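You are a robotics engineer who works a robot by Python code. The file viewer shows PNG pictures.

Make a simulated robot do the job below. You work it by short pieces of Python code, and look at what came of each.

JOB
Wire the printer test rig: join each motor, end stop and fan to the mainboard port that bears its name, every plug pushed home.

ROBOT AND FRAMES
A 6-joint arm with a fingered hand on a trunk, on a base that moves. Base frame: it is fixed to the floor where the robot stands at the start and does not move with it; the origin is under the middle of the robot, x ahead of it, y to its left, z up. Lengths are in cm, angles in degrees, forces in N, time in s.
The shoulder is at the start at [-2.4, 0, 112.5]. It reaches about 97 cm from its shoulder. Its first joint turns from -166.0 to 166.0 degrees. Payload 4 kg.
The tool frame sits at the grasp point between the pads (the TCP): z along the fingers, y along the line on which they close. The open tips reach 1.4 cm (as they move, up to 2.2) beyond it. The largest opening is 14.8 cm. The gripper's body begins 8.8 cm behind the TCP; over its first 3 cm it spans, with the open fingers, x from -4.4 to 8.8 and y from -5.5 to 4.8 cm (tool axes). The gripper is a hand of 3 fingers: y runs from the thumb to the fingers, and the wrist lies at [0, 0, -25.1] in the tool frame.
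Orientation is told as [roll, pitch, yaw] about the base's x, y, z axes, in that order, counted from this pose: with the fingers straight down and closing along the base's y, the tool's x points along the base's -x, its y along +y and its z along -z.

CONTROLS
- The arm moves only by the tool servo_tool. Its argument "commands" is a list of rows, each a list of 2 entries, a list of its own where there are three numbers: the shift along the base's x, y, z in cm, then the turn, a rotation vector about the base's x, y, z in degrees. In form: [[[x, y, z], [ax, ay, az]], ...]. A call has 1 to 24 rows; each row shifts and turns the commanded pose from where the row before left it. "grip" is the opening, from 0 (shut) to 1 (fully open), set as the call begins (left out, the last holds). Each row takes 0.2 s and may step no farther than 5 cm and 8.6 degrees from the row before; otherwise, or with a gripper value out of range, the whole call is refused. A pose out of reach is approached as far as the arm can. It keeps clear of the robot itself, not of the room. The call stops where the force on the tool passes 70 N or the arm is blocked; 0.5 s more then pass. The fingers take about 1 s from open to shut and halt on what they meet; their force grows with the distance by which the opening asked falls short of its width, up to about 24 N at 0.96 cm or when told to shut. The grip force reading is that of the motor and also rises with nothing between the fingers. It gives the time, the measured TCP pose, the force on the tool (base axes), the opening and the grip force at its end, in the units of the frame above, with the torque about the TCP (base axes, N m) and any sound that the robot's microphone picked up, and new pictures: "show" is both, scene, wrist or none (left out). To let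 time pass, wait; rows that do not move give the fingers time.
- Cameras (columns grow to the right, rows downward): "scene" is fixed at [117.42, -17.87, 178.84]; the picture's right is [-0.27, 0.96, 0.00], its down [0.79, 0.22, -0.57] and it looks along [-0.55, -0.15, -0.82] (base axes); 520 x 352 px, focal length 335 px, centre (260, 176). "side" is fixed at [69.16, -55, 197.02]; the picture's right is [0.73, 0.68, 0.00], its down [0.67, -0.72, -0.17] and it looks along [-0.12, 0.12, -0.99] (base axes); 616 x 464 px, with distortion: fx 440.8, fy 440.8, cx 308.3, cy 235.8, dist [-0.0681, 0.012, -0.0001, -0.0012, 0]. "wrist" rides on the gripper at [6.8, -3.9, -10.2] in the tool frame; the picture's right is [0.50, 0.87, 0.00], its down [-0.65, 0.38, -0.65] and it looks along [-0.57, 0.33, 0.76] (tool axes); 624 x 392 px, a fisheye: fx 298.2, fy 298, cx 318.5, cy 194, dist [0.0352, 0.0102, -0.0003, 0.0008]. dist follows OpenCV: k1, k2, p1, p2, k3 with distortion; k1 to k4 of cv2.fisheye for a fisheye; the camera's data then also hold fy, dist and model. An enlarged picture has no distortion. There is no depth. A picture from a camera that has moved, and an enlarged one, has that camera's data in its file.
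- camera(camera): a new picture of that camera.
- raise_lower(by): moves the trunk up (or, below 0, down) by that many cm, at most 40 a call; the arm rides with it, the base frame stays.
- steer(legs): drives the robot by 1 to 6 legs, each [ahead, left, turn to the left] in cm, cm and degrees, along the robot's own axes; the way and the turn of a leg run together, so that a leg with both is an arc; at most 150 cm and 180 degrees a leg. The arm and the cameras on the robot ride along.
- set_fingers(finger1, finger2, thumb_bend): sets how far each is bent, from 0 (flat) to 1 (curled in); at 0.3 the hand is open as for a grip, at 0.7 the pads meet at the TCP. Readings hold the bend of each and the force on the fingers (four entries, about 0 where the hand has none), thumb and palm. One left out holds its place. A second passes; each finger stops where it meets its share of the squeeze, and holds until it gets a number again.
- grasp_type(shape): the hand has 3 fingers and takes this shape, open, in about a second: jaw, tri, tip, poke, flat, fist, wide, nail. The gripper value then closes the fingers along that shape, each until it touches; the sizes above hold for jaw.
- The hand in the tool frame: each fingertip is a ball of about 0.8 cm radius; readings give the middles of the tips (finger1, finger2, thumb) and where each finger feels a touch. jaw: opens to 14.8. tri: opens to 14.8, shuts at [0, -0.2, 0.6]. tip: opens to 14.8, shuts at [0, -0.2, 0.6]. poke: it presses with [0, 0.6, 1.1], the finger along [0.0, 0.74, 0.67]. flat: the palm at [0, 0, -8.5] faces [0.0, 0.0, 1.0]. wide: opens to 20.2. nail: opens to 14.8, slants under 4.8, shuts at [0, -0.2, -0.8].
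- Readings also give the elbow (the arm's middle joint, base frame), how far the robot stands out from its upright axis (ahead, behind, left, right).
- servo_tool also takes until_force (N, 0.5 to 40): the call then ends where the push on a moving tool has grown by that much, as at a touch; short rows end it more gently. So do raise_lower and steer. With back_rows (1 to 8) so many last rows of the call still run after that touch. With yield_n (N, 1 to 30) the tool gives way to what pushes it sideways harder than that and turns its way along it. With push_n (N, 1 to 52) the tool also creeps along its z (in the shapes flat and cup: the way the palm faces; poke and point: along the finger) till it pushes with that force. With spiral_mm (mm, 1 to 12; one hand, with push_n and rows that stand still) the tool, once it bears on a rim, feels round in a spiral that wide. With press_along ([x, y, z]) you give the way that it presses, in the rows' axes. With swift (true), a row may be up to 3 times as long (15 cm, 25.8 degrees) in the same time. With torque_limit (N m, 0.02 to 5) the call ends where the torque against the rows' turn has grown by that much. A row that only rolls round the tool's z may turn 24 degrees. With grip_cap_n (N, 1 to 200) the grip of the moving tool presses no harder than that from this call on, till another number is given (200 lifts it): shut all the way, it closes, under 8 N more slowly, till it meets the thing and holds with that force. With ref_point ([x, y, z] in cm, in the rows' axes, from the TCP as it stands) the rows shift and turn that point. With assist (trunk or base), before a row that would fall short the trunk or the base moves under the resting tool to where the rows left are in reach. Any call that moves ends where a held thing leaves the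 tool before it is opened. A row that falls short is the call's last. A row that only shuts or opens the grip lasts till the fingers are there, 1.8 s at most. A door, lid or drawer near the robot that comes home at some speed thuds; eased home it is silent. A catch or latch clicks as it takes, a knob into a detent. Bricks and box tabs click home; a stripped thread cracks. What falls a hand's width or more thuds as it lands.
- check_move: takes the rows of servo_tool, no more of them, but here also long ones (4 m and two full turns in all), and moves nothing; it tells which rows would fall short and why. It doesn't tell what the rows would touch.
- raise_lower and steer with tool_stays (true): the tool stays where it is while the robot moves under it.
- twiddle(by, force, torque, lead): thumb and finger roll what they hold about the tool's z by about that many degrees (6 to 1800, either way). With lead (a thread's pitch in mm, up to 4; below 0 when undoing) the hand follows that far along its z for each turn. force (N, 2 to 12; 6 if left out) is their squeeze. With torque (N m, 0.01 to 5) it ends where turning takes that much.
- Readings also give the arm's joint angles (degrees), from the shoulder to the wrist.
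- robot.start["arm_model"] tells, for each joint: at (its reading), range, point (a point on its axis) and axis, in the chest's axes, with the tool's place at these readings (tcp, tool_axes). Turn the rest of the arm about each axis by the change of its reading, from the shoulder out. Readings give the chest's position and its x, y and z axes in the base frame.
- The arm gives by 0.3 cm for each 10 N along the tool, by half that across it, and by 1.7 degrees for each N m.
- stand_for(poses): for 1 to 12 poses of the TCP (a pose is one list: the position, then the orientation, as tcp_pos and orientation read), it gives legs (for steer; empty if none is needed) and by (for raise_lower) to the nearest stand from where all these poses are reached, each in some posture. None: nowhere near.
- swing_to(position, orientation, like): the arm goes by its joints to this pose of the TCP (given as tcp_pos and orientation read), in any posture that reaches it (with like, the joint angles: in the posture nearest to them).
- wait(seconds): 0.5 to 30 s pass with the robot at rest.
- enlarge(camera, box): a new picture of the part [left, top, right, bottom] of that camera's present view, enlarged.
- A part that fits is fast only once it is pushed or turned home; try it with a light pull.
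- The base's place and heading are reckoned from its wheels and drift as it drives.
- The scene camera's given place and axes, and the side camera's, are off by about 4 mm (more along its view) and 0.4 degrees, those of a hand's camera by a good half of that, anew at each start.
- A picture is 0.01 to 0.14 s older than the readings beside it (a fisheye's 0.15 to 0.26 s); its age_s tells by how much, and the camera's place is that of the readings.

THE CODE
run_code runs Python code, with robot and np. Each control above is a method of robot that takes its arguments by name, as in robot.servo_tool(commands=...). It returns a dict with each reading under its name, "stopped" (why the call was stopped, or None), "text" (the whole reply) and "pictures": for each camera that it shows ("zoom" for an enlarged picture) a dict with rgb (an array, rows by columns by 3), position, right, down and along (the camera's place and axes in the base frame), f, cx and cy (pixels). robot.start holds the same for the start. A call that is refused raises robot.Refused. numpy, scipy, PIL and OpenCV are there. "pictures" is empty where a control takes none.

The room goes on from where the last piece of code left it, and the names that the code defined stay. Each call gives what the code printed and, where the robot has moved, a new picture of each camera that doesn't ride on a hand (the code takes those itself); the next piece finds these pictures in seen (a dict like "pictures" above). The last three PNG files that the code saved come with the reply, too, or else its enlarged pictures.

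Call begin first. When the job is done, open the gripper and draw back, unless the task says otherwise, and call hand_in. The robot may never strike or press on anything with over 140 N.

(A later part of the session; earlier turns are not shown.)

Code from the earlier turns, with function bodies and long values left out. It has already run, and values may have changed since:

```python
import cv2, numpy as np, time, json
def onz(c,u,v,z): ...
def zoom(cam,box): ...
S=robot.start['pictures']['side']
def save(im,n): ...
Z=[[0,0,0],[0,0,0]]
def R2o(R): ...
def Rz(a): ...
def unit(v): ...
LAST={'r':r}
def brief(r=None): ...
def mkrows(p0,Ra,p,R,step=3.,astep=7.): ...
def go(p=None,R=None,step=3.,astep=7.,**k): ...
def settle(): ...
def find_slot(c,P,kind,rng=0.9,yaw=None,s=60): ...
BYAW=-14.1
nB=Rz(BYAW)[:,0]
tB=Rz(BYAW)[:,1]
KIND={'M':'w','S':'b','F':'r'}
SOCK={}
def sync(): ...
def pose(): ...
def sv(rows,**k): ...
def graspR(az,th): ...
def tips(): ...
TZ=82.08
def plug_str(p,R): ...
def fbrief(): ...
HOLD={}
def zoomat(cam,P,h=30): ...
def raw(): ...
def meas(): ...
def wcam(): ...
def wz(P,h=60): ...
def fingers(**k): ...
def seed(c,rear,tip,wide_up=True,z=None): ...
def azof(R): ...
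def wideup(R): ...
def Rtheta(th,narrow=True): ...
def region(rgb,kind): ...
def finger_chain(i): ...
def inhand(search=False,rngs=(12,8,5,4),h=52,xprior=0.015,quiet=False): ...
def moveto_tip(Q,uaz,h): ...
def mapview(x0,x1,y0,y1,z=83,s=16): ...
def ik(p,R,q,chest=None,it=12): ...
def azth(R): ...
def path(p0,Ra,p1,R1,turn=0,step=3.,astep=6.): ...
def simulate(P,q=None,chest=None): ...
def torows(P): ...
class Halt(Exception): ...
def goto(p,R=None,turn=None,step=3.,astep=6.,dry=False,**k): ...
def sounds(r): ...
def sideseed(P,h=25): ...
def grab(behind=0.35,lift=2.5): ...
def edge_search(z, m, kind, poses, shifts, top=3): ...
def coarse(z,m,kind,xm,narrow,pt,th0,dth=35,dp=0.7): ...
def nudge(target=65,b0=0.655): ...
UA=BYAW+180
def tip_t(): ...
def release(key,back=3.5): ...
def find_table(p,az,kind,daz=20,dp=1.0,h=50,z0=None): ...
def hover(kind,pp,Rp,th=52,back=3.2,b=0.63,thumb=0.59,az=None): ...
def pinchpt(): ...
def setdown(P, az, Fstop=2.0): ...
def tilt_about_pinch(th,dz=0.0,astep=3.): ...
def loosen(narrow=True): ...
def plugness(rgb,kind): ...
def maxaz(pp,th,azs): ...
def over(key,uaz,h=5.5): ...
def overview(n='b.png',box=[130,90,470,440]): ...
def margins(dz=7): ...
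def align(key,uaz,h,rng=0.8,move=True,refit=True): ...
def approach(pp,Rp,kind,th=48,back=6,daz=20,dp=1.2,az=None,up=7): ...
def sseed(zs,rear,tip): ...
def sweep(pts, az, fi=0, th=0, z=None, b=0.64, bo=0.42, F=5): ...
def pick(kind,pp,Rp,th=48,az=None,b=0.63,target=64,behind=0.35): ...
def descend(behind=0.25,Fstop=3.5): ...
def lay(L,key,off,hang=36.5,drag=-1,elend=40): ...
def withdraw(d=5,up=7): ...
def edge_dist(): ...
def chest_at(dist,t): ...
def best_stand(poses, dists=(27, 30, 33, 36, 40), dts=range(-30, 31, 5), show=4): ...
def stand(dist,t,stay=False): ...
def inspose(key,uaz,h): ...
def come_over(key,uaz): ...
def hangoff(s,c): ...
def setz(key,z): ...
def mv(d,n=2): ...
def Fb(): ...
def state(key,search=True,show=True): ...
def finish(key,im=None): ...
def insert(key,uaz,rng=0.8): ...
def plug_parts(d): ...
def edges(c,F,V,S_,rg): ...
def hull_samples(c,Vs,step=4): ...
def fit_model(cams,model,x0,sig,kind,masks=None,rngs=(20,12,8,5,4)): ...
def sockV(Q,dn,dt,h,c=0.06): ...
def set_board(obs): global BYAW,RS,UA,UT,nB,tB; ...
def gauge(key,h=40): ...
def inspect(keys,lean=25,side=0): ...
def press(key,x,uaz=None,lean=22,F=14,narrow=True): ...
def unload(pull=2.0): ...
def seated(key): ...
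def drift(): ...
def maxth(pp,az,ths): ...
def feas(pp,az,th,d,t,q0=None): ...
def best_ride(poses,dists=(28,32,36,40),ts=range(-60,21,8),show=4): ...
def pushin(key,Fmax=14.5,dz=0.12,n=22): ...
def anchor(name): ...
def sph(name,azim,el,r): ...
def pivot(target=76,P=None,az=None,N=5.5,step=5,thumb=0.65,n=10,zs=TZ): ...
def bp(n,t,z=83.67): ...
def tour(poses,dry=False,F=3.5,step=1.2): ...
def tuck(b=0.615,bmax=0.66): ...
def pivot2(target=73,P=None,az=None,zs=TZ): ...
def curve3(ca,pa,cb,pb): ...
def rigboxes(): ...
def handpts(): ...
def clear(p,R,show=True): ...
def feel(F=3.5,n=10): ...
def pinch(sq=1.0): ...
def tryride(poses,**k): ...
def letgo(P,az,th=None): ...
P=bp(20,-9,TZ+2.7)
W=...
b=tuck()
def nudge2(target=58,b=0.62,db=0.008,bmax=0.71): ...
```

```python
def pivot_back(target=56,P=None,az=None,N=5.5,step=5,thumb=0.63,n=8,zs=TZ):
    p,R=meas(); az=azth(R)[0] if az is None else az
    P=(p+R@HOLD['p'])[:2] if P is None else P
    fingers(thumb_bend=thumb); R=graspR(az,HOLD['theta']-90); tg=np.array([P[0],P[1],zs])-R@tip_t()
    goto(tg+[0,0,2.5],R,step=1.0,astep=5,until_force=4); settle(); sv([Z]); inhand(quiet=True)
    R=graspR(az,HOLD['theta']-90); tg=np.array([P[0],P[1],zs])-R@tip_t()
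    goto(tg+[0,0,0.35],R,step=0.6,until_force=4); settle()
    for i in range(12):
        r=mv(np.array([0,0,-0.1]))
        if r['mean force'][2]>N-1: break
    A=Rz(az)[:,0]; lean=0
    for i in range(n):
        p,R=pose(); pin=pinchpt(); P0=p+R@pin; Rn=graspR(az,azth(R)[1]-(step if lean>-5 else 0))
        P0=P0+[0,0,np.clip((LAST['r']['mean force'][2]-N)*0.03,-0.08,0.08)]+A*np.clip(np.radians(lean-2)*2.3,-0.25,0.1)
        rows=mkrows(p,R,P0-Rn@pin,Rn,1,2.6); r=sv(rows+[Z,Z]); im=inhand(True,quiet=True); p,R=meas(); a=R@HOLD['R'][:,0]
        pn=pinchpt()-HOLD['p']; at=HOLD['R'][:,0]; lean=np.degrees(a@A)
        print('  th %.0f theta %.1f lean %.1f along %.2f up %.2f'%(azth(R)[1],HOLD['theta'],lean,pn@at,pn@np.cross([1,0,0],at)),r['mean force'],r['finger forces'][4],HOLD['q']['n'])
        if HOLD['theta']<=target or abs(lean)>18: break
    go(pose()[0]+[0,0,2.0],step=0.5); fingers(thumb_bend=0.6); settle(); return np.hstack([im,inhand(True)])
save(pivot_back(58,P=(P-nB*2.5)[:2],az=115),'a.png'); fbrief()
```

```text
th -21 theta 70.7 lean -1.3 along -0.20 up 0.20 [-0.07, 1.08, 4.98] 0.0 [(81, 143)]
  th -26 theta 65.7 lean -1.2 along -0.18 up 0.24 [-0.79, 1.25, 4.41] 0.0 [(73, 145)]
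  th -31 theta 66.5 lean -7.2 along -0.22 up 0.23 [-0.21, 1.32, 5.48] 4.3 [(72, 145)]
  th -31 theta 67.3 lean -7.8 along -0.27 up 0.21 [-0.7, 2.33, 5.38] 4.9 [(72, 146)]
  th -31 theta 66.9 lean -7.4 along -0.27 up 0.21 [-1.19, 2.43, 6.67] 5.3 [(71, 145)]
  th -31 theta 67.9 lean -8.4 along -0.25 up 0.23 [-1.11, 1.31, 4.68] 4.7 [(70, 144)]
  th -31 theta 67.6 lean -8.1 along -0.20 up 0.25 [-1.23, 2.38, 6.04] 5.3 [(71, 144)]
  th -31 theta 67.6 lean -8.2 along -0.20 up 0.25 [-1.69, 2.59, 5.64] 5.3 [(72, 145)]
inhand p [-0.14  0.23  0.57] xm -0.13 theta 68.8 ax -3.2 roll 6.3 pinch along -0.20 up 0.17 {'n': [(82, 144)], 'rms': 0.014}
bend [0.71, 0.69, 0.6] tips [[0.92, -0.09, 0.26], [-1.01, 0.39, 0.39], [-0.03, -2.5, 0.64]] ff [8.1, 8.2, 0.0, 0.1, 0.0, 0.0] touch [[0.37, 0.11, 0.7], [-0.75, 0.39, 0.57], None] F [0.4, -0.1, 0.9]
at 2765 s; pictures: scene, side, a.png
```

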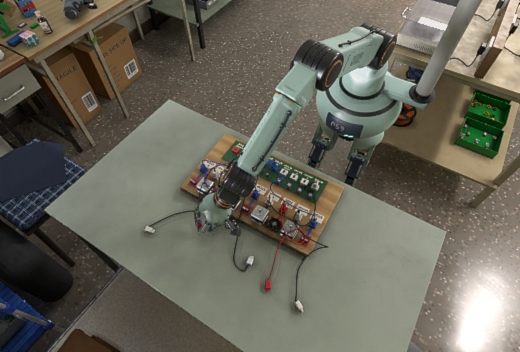

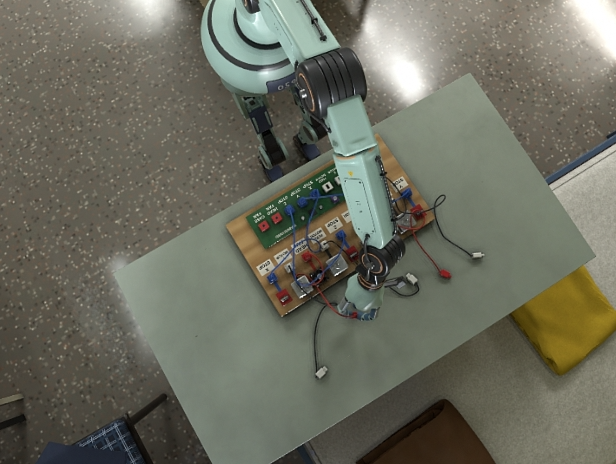

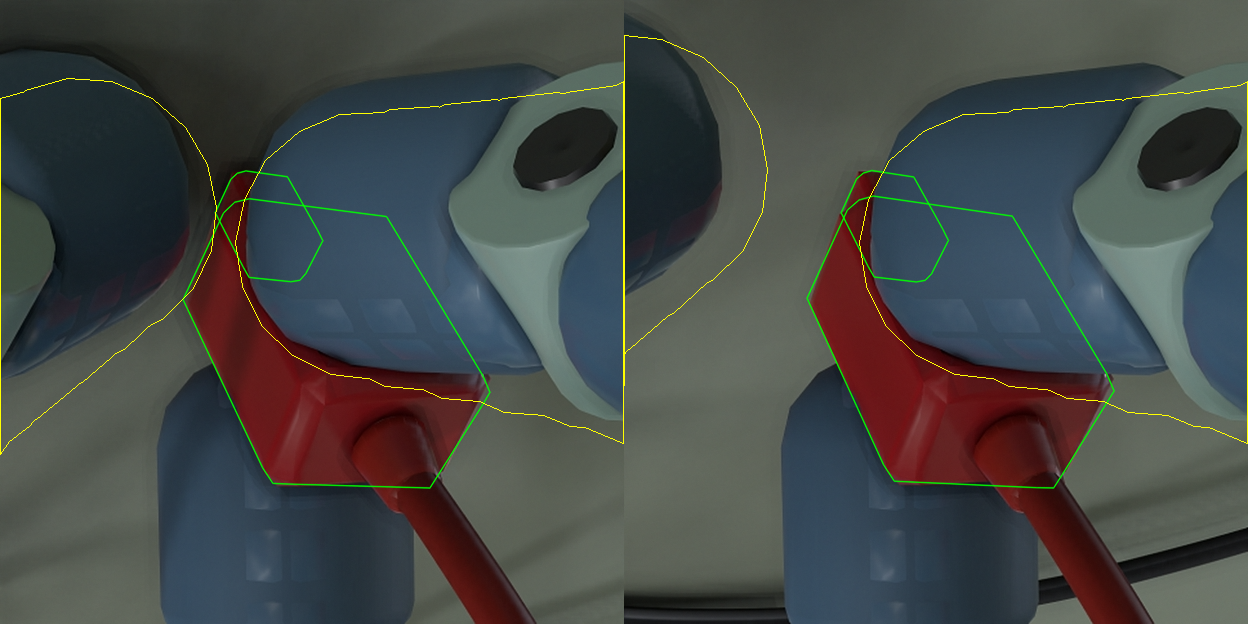

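```python
W=[(sph('HF',-15,40,24),graspR(120,-25)),(sph('HF',-20,65,28),graspR(135,-25)),(sph('HF',-60,85,30),graspR(160,-25))]
tour(W,dry=True); tour(W,F=3,step=1.0); settle(); brief(); inhand(True)
save(zoomat('scene',SOCK['dHF']+[0,0,8],50)['rgb'],'c.png'); save(wcam()['rgb'],'b.png')
```

```text
[ 77. -52. 103.] [ 12.  46.   0.  52. -13.  53.  36.] 50 6 0.0
[ 70. -52. 113.] [18. 29.  0. 67. -2. 52. 11.] 56 7 0.0
[ 61. -50. 118.] [ 29.  14.   0.  84.  18.  53. -34.] 62 9 0.0
t 2782.6 p [60.68, -49.81, 118.04] o [25.0, -0.4, -109.8] F [1.2, 0.3, -1.0] T [0.02, -0.01, 0.03] w 1.2 ff 8.5 q [28.9, 14.2, 0.0, 83.9, 17.5, 53.4, -33.8]   []
inhand p [-0.16  0.27  0.6 ] xm -0.15 theta 68.4 ax -4.0 roll 5.1 pinch along -0.22 up 0.21 {'n': [(78, 144)], 'rms': 0.016}
at 2783 s; pictures: scene, side, c.png, b.png
```

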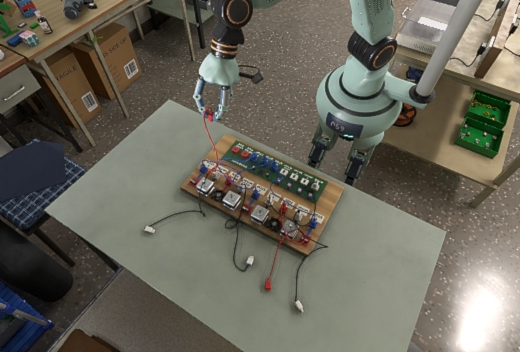

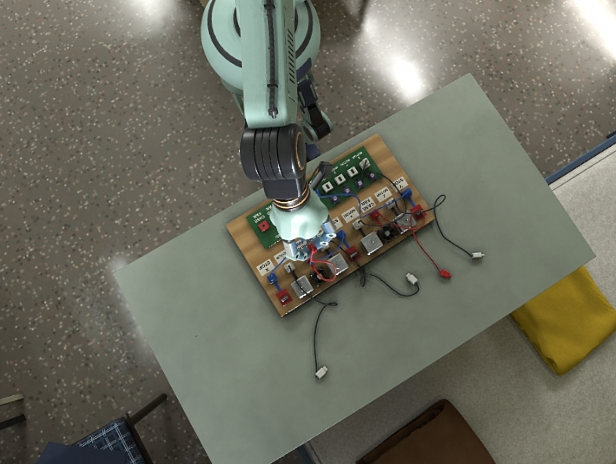

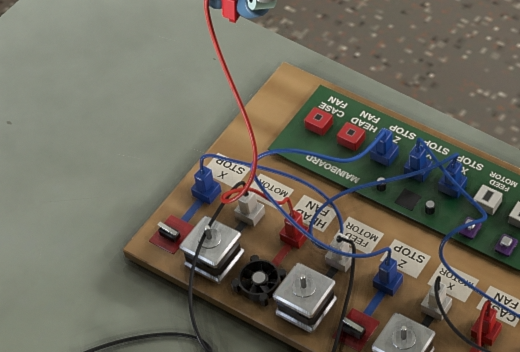

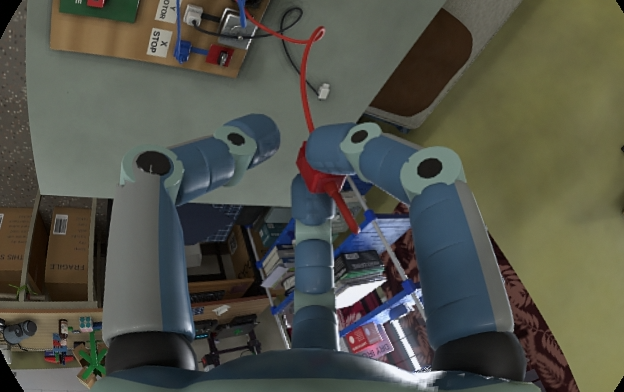

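```python
W=[(sph('HF',-60,85,28),graspR(100,-15)),(sph('HF',-40,80,29),graspR(40,10)),(sph('HF',-30,70,30),graspR(0,30))]
tour(W,dry=True); ims=[]
for w in W:
    tour([w],F=3,step=1.0); settle(); ims.append(zoomat('scene',SOCK['dHF']+[0,0,16],60)['rgb']); print(LAST['r']['mean force'])
save(np.hstack(ims),'c.png'); save(wcam()['rgb'],'b.png')
```

```text
[ 61. -50. 116.] [20. 22.  0. 72. -8. 68. 45.] 47 8 0.002
[ 63. -51. 117.] [28. 37.  0. 45. 14. 91. 95.] 22 5 0.002
[ 68. -53. 116.] [ 30.  29.   0.  65.  29.  61. 123.] 26 5 0.002
[-0.26, -0.22, -0.19]
[0.09, -0.13, -0.44]
[0.24, 0.23, -0.4]
at 2793 s; pictures: scene, side, c.png, b.png
```

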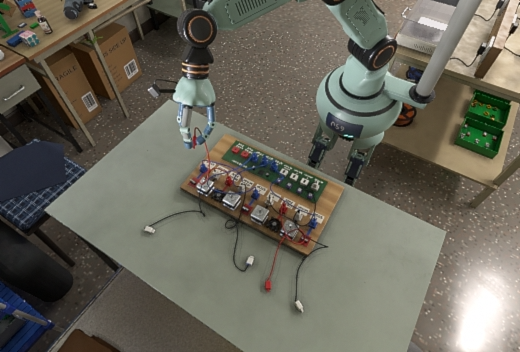

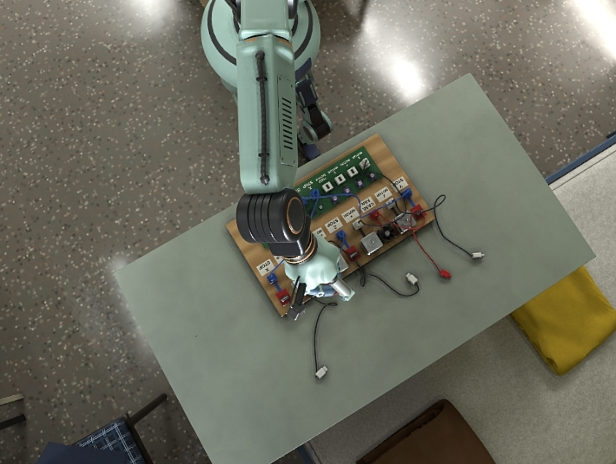

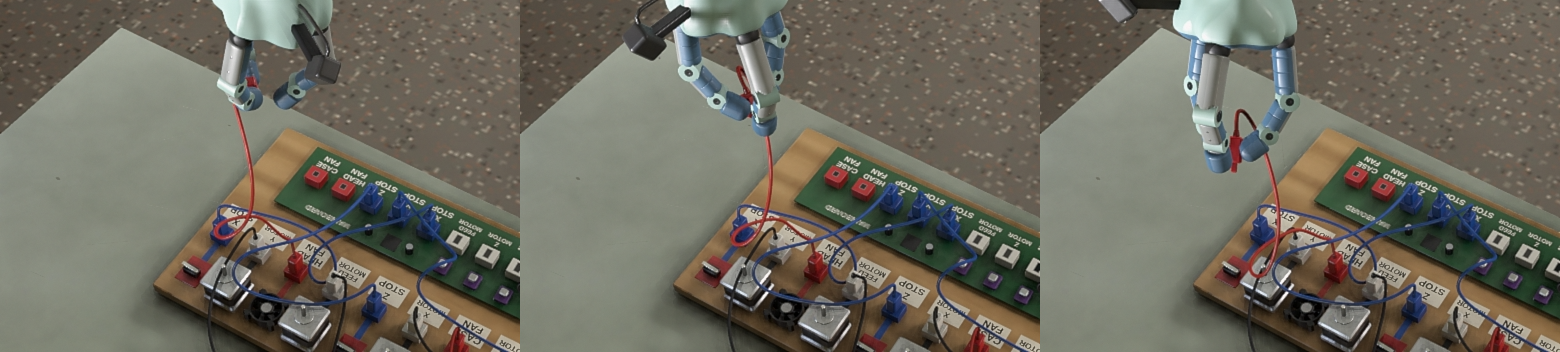

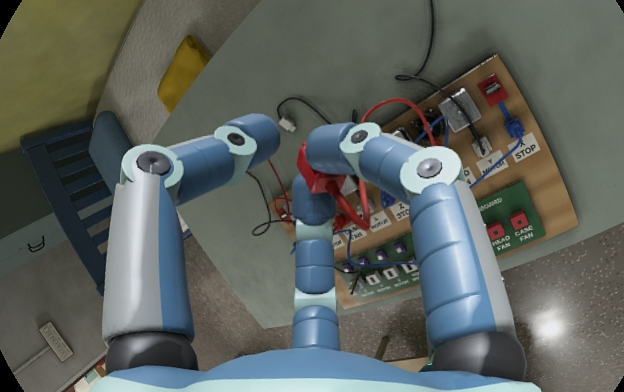

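```python
L=bp(25.5,-7,TZ+0.8); az=-3; th=55; R=graspR(az,th)
print(clear(L-R@[0,0.3,0.6],R))
W=[(sph('HF',-12,40,27),graspR(az,42)),(L+[0,0,4]-R@HOLD['p'],R)]
tour(W,dry=True); tour(W,F=3,step=1.0); settle(); inhand(True)
goto(L+[0,0,0.6]-R@HOLD['p'],R,step=0.5,until_force=4); feel(3.5,12); im0=inhand(True); p,R=meas(); print(p+R@HOLD['p'],tips()); fbrief(); save(im0,'a.png')
```

```text
[(2.9, 'motordFM', [0, 0, -17]), (2.9, 'motordYM', [0, 0, -17])]
2.9
[ 80. -52. 105.] [ 23.  41.   0.  66.  45.  39. 115.] 49 4 0.0
[ 84. -52.  87.] [21. 61.  0. 64. 95. 30. 64.] 57 8 0.0
inhand p [-0.16  0.29  0.61] xm -0.15 theta 68.4 ax -5.4 roll 5.5 pinch along -0.23 up 0.20 {'n': [(77, 143)], 'rms': 0.018}
feel 83.68:0.0 83.67:0.1 83.49:-0.2 83.40:0.2 83.54:0.9 83.42:2.1 83.38:2.4 83.36:3.4 83.35:3.4 83.31:4.4 [9.7, 8.4] [[0.35, -0.09, 0.5], [-0.65, 0.3, 0.55], None]
inhand p [-0.16  0.06  0.48] xm -0.15 theta 63.1 ax -7.6 roll 5.9 pinch along -0.11 up 0.12 {'n': [(81, 144)], 'rms': 0.018}
[ 84.67 -51.56  83.13] [[ 84.63 -52.62  83.56]
 [ 84.53 -50.72  82.97]
 [ 86.26 -51.79  85.14]]
bend [0.72, 0.7, 0.6] tips [[0.9, -0.31, 0.25], [-0.99, 0.3, 0.43], [-0.03, -2.5, 0.64]] ff [9.7, 8.4, 0.1, 0.1, 0.0, 0.0] touch [[0.35, -0.09, 0.5], [-0.65, 0.3, 0.55], None] F [-1.8, -1.0, 4.1]
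at 2818 s; pictures: scene, side, a.png
```

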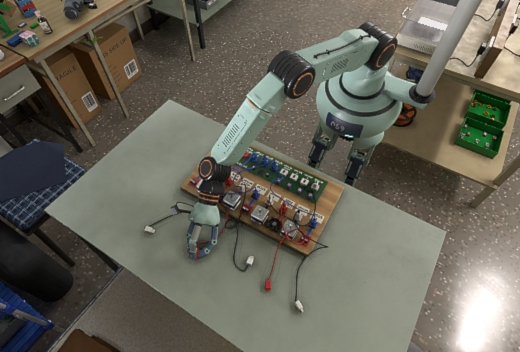

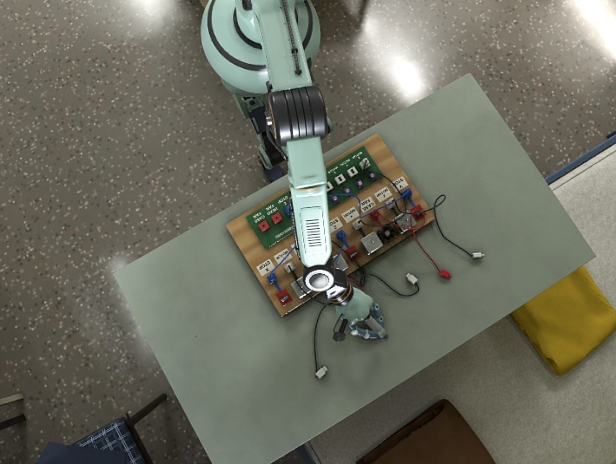

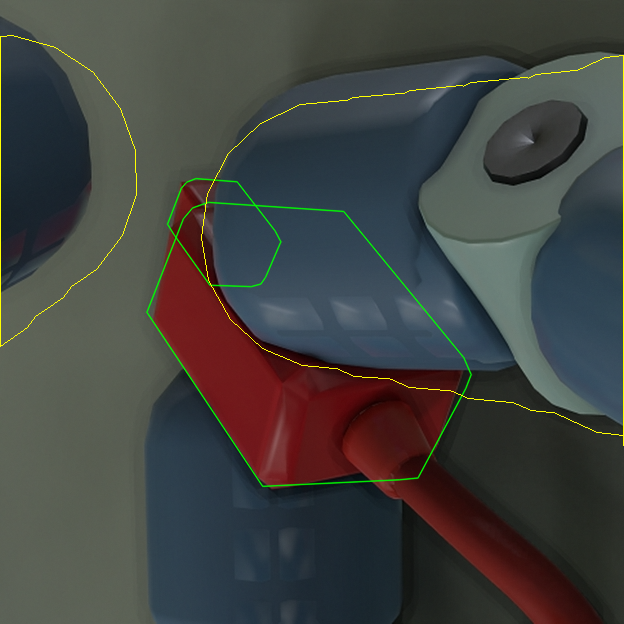

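```python
mv(np.array([0,0,0.25])); fingers(thumb_bend=0.63); ims=[]
fingers(finger1=0.66,finger2=0.66); fingers(finger1=0.65,finger2=0.65); settle(); fbrief(); print(tips())
pp,Rp,im=find_table(L,az,'r',daz=15,dp=0.8); save(im,'a.png'); save(wcam()['rgb'],'b.png')
```

```text
bend [0.65, 0.68, 0.63] tips [[1.51, 0.85, 0.61], [-1.06, 0.91, 0.56], [-0.05, -2.18, 0.63]] ff [6.0, 3.3, 0.0, 0.0, 0.1, 0.0] touch [[1.63, 1.28, 0.95], [-0.92, 1.25, 0.8], None] F [-0.9, 1.5, 6.8]
[[ 84.31 -53.06  82.89]
 [ 84.36 -50.49  82.86]
 [ 86.13 -51.59  85.36]]
found p [ 85.36 -51.05  82.64] az 13.2 el 2.1 roll -80.5 {'n': [(39, 155)], 'rms': 0.013}
at 2823 s; pictures: scene, side, a.png, b.png
```

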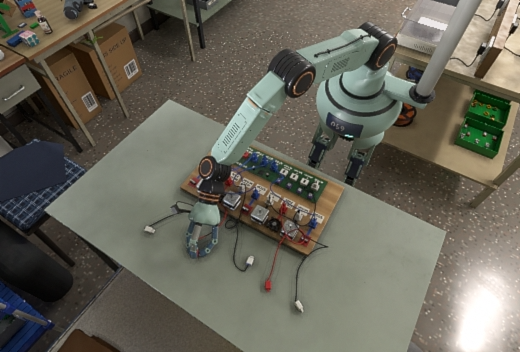

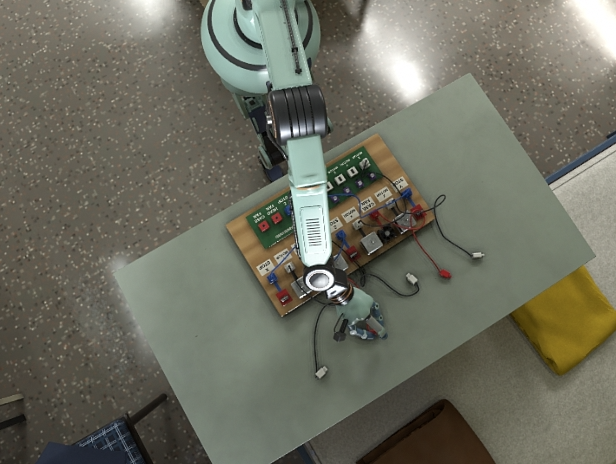

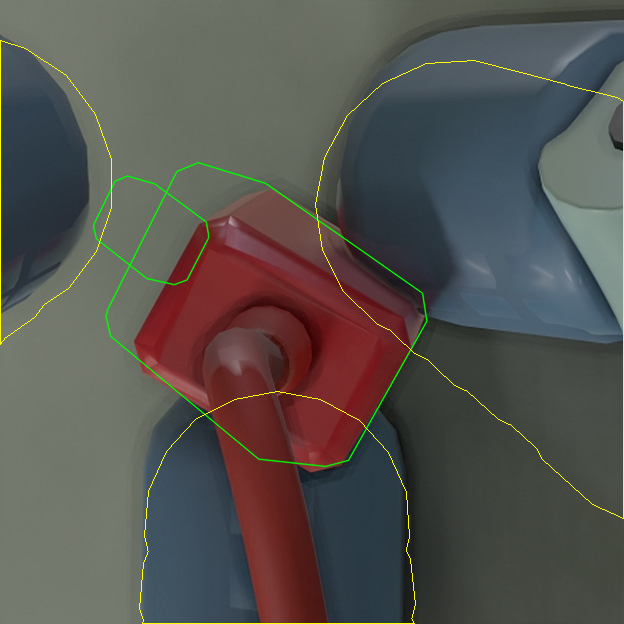

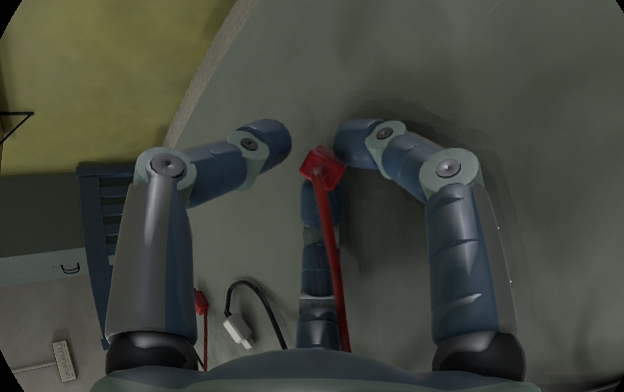

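```python
mv(np.array([0,0,0.8])); fingers(finger1=0.57,finger2=0.57,thumb_bend=0.56); mv(np.array([0,0,0.5])); sync()
goto(pose()[0]+[0,0,3],step=0.7,until_force=3); goto(pose()[0]+[-4,0,7],graspR(az,42),step=1,until_force=3); settle()
w=wcam(); save(w['rgb'],'c.png'); z=wz(np.array([82,-51.5,82.8]),90); save(z['rgb'],'b.png')
```

```text
!! [] stopped in row 3: the held thing left the tool; the commanded pose is now the measured one
!! [] stopped in row 3: the held thing left the tool; the commanded pose is now the measured one
at 2832 s; pictures: scene, side, c.png, b.png
```

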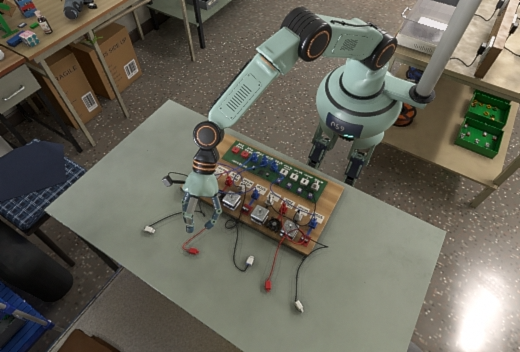

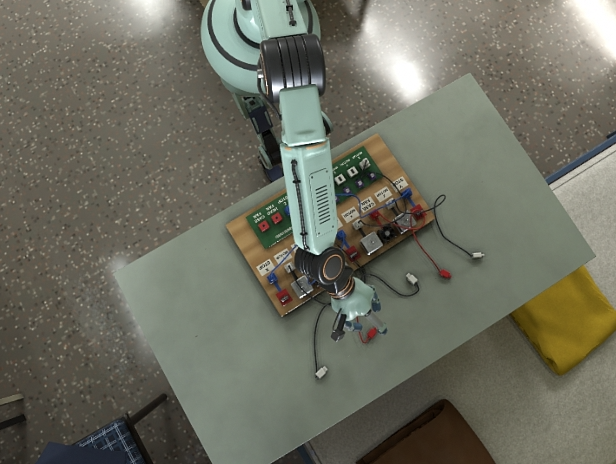

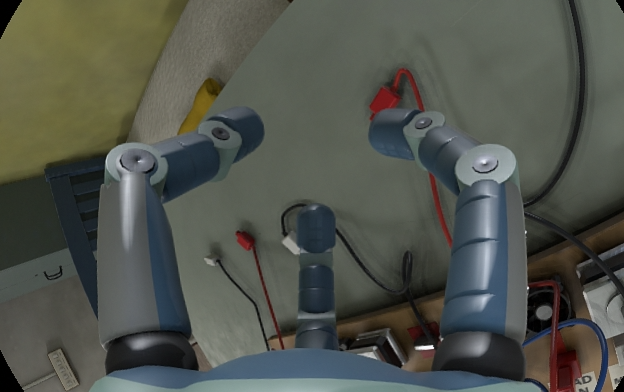

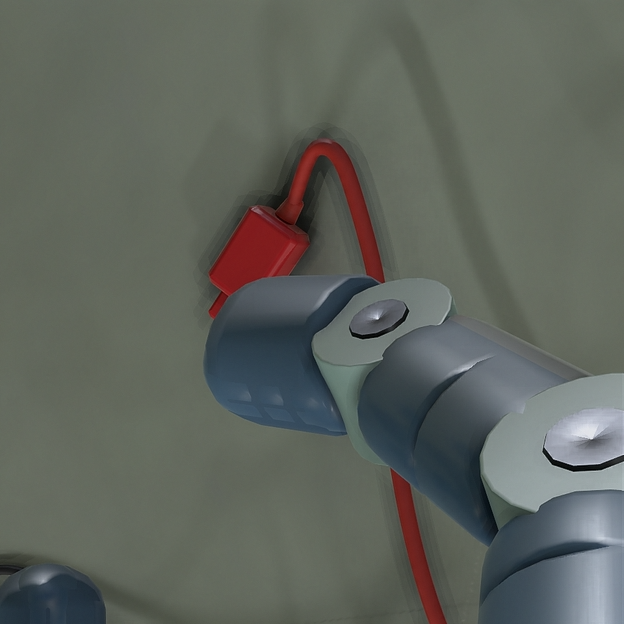

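```python
goto(pose()[0]+[-14,12,18],graspR(20,20),step=2,until_force=4); settle()
zs=zoom('side',[270,225,460,385]); save(zs['rgb'],'a.png'); zc=zoom('scene',[135,165,285,295]); save(zc['rgb'],'b.png')
for n_ in (22,28,34):
    q=bp(n_,-8,83); r=robot.stand_for(poses=[[float(x) for x in list(q)+list(R2o(graspR(100,0)))]]); print(n_,r['text'])
print(LAST['r']['text'])
```

```text
22 legs: None
by: None
28 legs: None
by: None
34 legs: None
by: None
clock: 2843.5
tcp_pos: [66.24, -39.67, 112.8]
orientation: [-20.3, 0.2, 109.9]
contact_force: [-0.6, 0.6, 0.6]
mean force: [0.1, 0.25, -0.27]
wrist_torque: [0.01, 0.04, -0.01]
gripper_width: 4.45
finger_force: 0.0
shape: fingers
bend: [0.56, 0.56, 0.56]
finger forces: [0.1, 0.0, 0.0, 0.0, 0.0, 0.1]
fingertips: [[2.87, 1.82, 0.62], [-2.9, 1.56, 0.63], [-0.05, -3.43, 0.6]]
joint angles: [19.9, 20.3, 0.0, 81.2, 22.2, 61.6, 113.9]
elbow: [31.42, -21.7, 143.75]
joints allow a turn about the tool's z of: [50.0, -280.0]
trunk travel left (down, up): [-27.3, 4.3]
robot x, y, heading: [16.41, -10.6, -17.8]
stands out: [62.9, 27.9, 35.9, 26.0]
chest position: [11.23, -9.18, 112.88]
chest axes: [[0.9442, -0.301, -0.1338], [0.3038, 0.9527, 0.0], [0.1274, -0.0406, 0.991]]
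stops so far: 1
at 2844 s; pictures: scene, side, a.png, b.png
```

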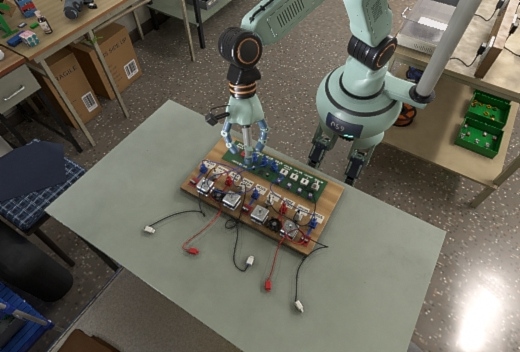

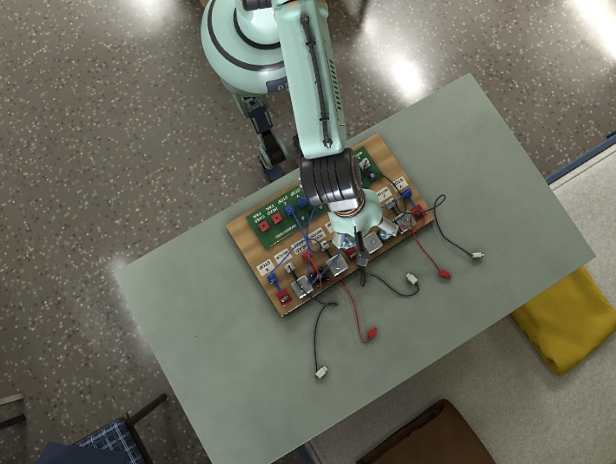

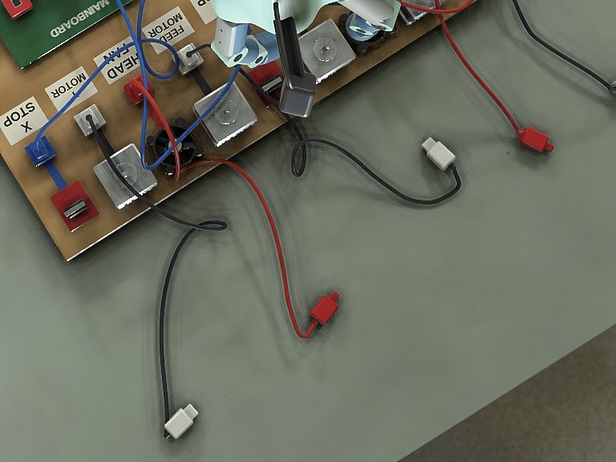

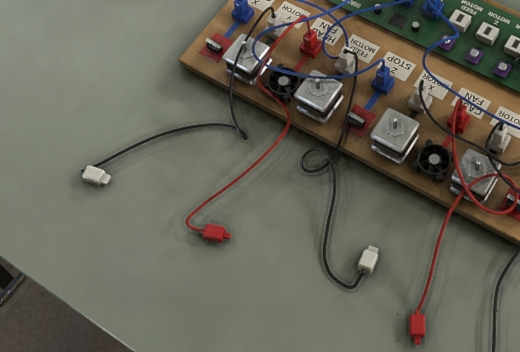

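```python
def rel(q): q=np.array(q,float)-SOCK['dZS']; return np.array([q@nB,q@tB]).round(1)
pts=[onz(zs,*px,82.3)+drift() for px in [(165,290),(161,350),(163,390),(167,432),(182,421)]]
for q in pts: print(q,rel(q))
Cg=pts[1].copy(); Cg[2]=TZ+0.8; az=-42
W=[(bp(-2,-14,112),graspR(150,0)),(bp(-2,-14,112),graspR(-90,5)),(bp(10,-16,104),graspR(az,32)),(Cg+[0,0,8]-graspR(az,40)[:,2]*4,graspR(az,40)),(Cg,graspR(az,40)),(bp(21,-36,83),graspR(-75,40))]
d,t=best_ride(W,dists=(28.5,),ts=(-60,-54,-48,-42))
```

```text
[ 73.78 -58.79  82.3 ] [ 17.1 -17.1]
[ 77.09 -62.86  82.3 ] [ 21.4 -20. ]
[ 79.56 -65.26  82.3 ] [ 24.5 -21.6]
[ 82.26 -67.64  82.3 ] [ 27.7 -23.1]
[ 82.59 -66.05  82.3 ] [ 27.6 -21.5]
(np.float64(43.5), 28.5, -48, 38, 11, [-22.0, 19.0, 0.0, 83.0, -8.0, 72.0, -83.0], [-8.0, 64.0, 0.0, 57.0, -55.0, 47.0, -78.0])
(np.float64(43.2), 28.5, -42, 38, 11, [-15.0, 16.0, 0.0, 87.0, -8.0, 70.0, -90.0], [-2.0, 63.0, 0.0, 58.0, -55.0, 43.0, -81.0])
(np.float64(42.9), 28.5, -54, 38, 11, [-28.0, 23.0, 0.0, 77.0, -9.0, 75.0, -77.0], [-13.0, 66.0, 0.0, 53.0, -53.0, 52.0, -77.0])
(np.float64(42.3), 28.5, -60, 35, 11, [-34.0, 28.0, 0.0, 69.0, -9.0, 78.0, -72.0], [-17.0, 69.0, 0.0, 46.0, -51.0, 57.0, -77.0])
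at 2844 s; pictures: none, as the robot has not moved
```

```python
def reloc(keys,h=11,az=None):
    obs={}
    for key in keys:
        R=graspR(UA if az is None else az,-12); goto(SOCK[key]+[0,0,h]-R[:,2]*2.0,R,until_force=4,step=2); settle()
        z=wz(SOCK[key],60); Q,sc=find_slot(z,SOCK[key],KIND[key[2]],rng=1.85); print(key,Q-SOCK[key],round(sc,2))
        if sc<0.7: save(z['rgb'],'c.png'); raise Halt('not seen')
        d=Q-SOCK[key]; obs[key]=Q
        for k in SOCK: SOCK[k]=SOCK[k]+d
    if len(obs)>1: set_board(obs)
    print('drift',drift())
goto(bp(-8,4,112),graspR(120,0),step=2.5); stand(29,-47)
for k in SOCK: SOCK[k]=SOCK[k]+[-0.5,-0.7,0]
reloc(['mYM','mCF']); save(wcam()['rgb'],'b.png')
```

```text
base [4.74, -50.39, -17.9] None
stand [ 29.1 -47.1]
mYM [ 0.36 -0.08  0.  ] 0.98
mCF [-0.58 -0.02  0.  ] 0.89
board yaw -17.81 residuals [[0.03, 0.09], [-0.03, -0.09]]
drift [ 0.3  -3.51  0.  ]
at 2885 s; pictures: scene, side, b.png
```

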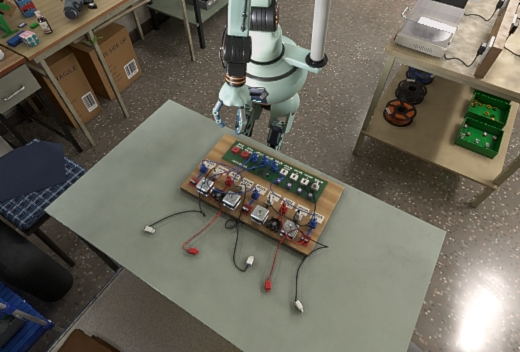

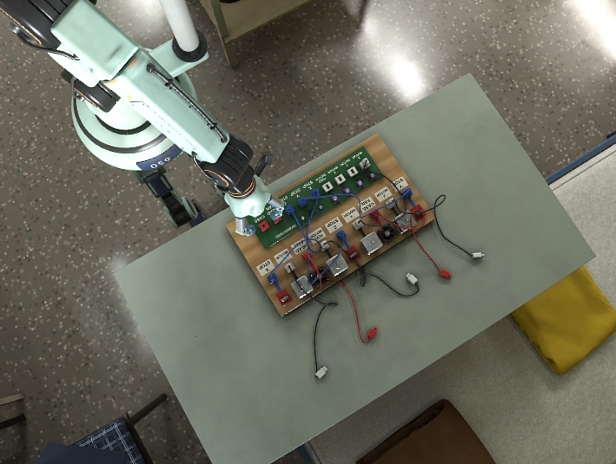

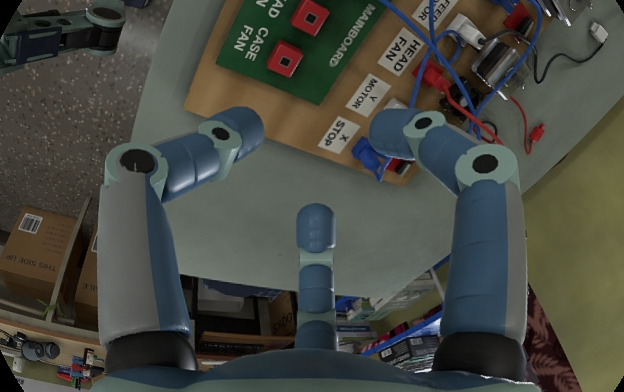

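```python
zz=zoom('side',[250,150,380,240])
A_,_=find_slot(zz,onz(S,264,226,85.8),'r',rng=0.8); B_,_=find_slot(zz,onz(S,353,171,85.8),'w',rng=0.8); print(A_,B_,np.linalg.norm(A_-B_))
SYAW=np.degrees(np.arctan2(*(B_-A_)[[1,0]]))-90; print(SYAW)
def tocur(q):
    o=(SOCK['dZS']+SOCK['dCF'])/2; v=np.array(q,float)-[63.15,-30.1,0]; w=Rz(BYAW-SYAW)@v; return np.array([o[0]+w[0],o[1]+w[1],q[2]])
print(tocur(A_)-SOCK['mCF'],tocur(B_)-SOCK['mYM'])
def sseed(zs,rear,tip,narrow=True):
    pp,Rp=seed(zs,rear,tip,wide_up=narrow,z=83.3 if narrow else 83.1); pp=tocur(pp); Rp=Rz(BYAW-SYAW)@Rp; pp[2]=TZ+(0.8 if narrow else 0.6); print(plug_str(pp,Rp),rel(pp)); return pp,Rp
Cg=tocur(onz(zs,161,350,82.3)); Cg[2]=TZ+0.8; az=-44; R=graspR(az,40)
fingers(finger1=0.6,finger2=0.6,thumb_bend=0.56)
W=[(bp(-4,-16,106),graspR(-120,5)),(bp(10,-16,102),graspR(az,32)),(Cg+[0,0,3]-R[:,2]*3,R)]
clear(Cg,R); tour(W,step=2.5); settle(); w=wcam(); save(w['rgb'],'b.png'); z=wz(Cg,80); save(z['rgb'],'a.png')
```

```text
[ 45.74 -46.83  85.8 ] [ 52.64 -20.35  85.8 ] 27.359804556860137
-14.603447092070056
[-0.08  0.17  0.  ] [-0.01  0.36  0.  ]
[(2.4, 'motordYM', [0, 3.6, -11.2]), (2.6, 'motordYM', [0, 3.6, -13.6])]
at 2905 s; pictures: scene, side, b.png, a.png
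```

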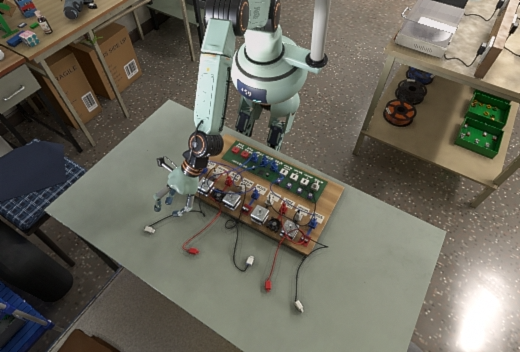

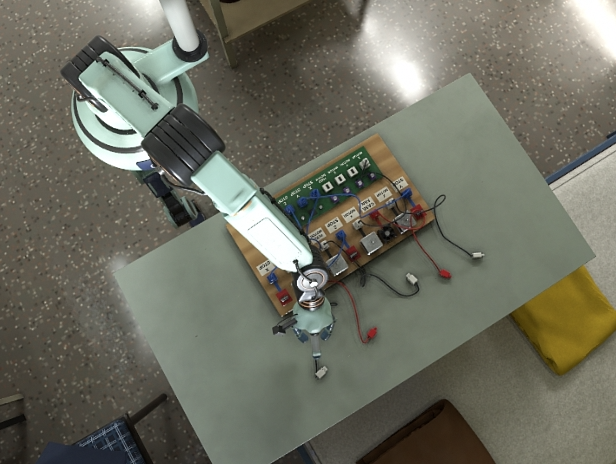

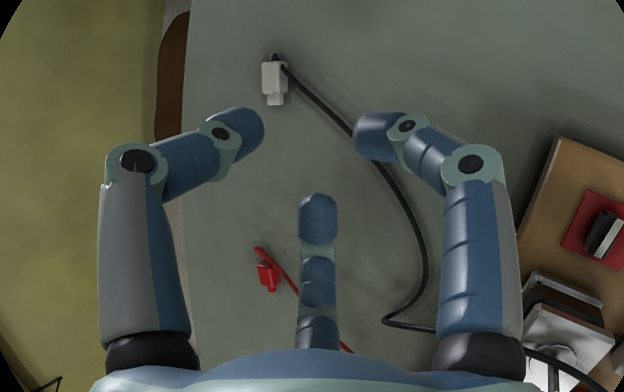

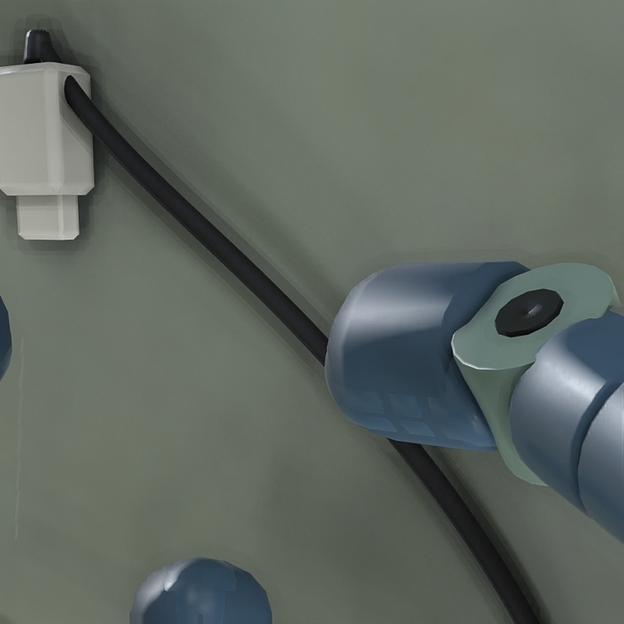

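```python
def cage(Cg,az,th=40):
    R=graspR(az,th); fingers(finger1=0.62,finger2=0.62,thumb_bend=0.56)
    pn=pinchpt(); tg=np.array([Cg[0],Cg[1],TZ+0.9])-R@pn
    goto(tg+[0,0,1.5],R,step=1,until_force=4); goto(tg,R,step=0.4,until_force=4); feel(1.0,5)
    for b in (0.655,0.675,0.69):
        fingers(finger1=b,finger2=b); feel(1.0,7)
    fbrief()
def slide(P,az,th=40,step=0.8,F=5):
    p,R=pose(); pn=pinchpt(); P0=p+R@pn; a0=azth(R)[0]; da=(az-a0+180)%360-180; t0=azth(R)[1]
    n=int(np.ceil(max(np.linalg.norm(P[:2]-P0[:2])/step,abs(da)/3))); dz=0; log=[]
    Q=[(np.r_[P0[:2]+(P[:2]-P0[:2])*s,P0[2]],graspR(a0+da*s,t0+(th-t0)*s)) for s in np.arange(1,n+1)/n]
    q,m,j,e=simulate([(a-b@pn,b) for a,b in Q])
    if m<2 or e>0.01: raise Halt('slide %s'%[q,m,j,e])
    for a,b in Q:
        p,R=pose(); r=sv(mkrows(p,R,a+[0,0,dz]-b@pn,b,2,6)+[Z,Z]); f=np.array(r['mean force']); ff=max(r['finger forces'][:2])
        dz+=np.clip((f[2]-0.8)*0.04,-0.03,0.1); log.append('%.1f/%.1f'%(np.hypot(*f[:2]),f[2]))
        if np.hypot(*f[:2])>F+f[2]: print('pull'); break
    print(' '.join(log))
a=onz(z,320,350,82.35); b=onz(z,150,170,82.45); d=unit(b-a); az=np.degrees(np.arctan2(d[1],d[0])); print(a,b,az,rel(a),rel(b))
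cage(a+d*0.5,az); save(wcam()['rgb'],'b.png')
```

```text
[ 74.91 -64.38  82.35] [ 77.98 -67.7   82.45] -47.20433635830503 [ 20.3 -20.6] [ 24.3 -22.8]
feel 82.83:0.7 82.82:1.5 [1.0, 0.9] [[1.41, 1.48, 1.43], [-1.68, 1.49, 1.45], None]
feel 82.77:0.3 82.76:0.1 82.83:3.1 [1.6, 2.1] [[1.06, 1.23, 1.48], [-1.09, 1.24, 1.59], None]
feel 82.80:2.1 [1.4, 1.2] [[0.77, 1.11, 1.47], [-0.83, 0.97, 1.53], None]
feel 82.93:1.8 [1.7, 1.4] [[0.6, 0.82, 1.62], [-0.51, 0.83, 1.69], None]
bend [0.69, 0.69, 0.56] tips [[0.94, 0.39, 0.72], [-0.79, 0.36, 0.71], [-0.05, -3.43, 0.6]] ff [1.7, 1.4, 0.1, 0.1, 0.1, 0.0] touch [[0.6, 0.82, 1.62], [-0.51, 0.83, 1.69], None] F [-1.3, 0.9, 3.6]
at 2921 s; pictures: scene, side, b.png
```

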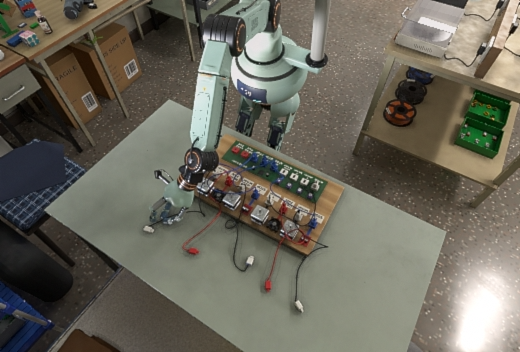

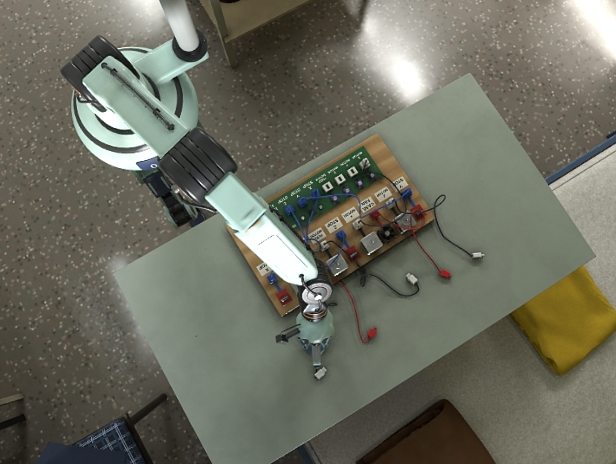

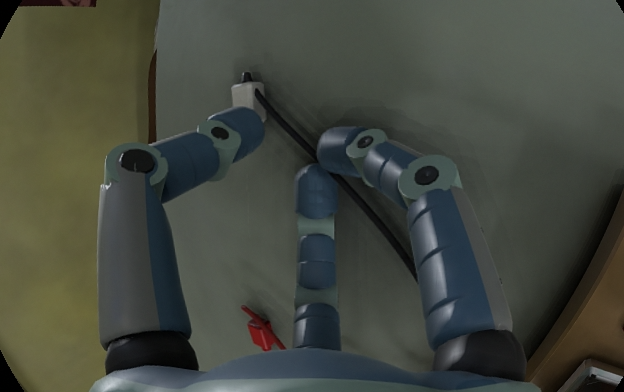

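```python
slide(bp(20,-29),-65); w1=wcam()['rgb']; slide(bp(18,-38),-78); w2=wcam()['rgb']; save(np.vstack([w1,w2]),'b.png')
```

```text
0.9/2.8 1.2/2.8 0.1/1.3 0.8/0.1 0.3/-0.0 0.4/0.7 0.3/0.0 0.7/0.0 0.5/0.6 0.2/0.6
0.4/1.1 0.1/0.8 0.2/0.7 0.4/1.2 0.7/2.4 0.2/0.7 0.4/0.3 0.3/0.0 0.3/0.3 0.3/1.0 0.2/0.3 0.1/0.0
at 2943 s; pictures: scene, side, b.png
```

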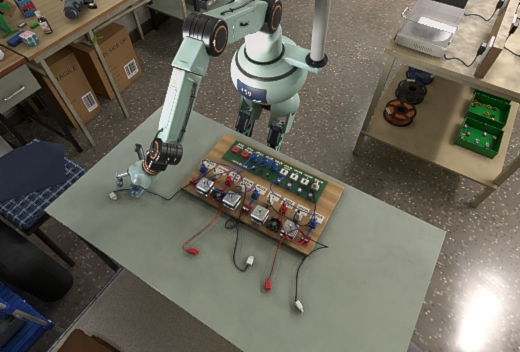

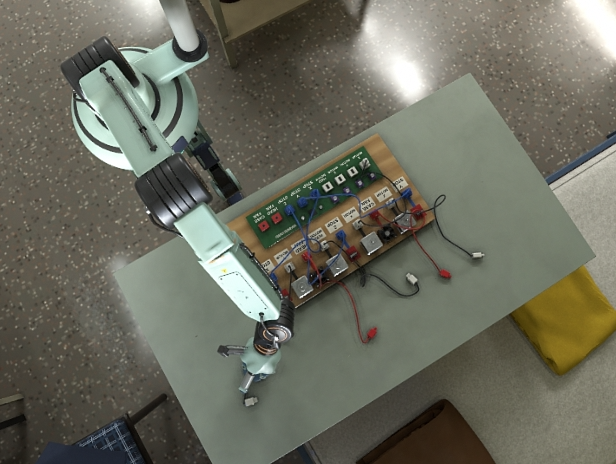

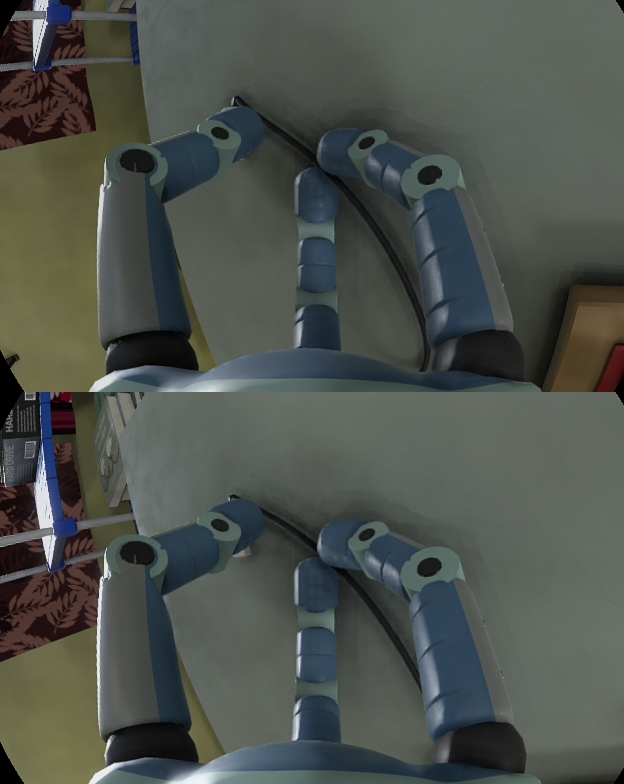

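```python
slide(bp(20,-40.5),-72); w1=wcam()['rgb']; slide(bp(21.5,-42.5),-70,step=0.5); w2=wcam()['rgb']; save(np.vstack([w1,w2]),'b.png'); overview('c.png',[150,250,380,440])
```

```text
0.1/0.5 0.6/-0.3 0.4/1.9 1.3/3.2 0.2/1.0
0.3/-0.1 0.5/0.1 0.4/0.3 0.8/2.5 0.5/1.4 0.4/1.6
at 2954 s; pictures: scene, side, b.png, c.png
```

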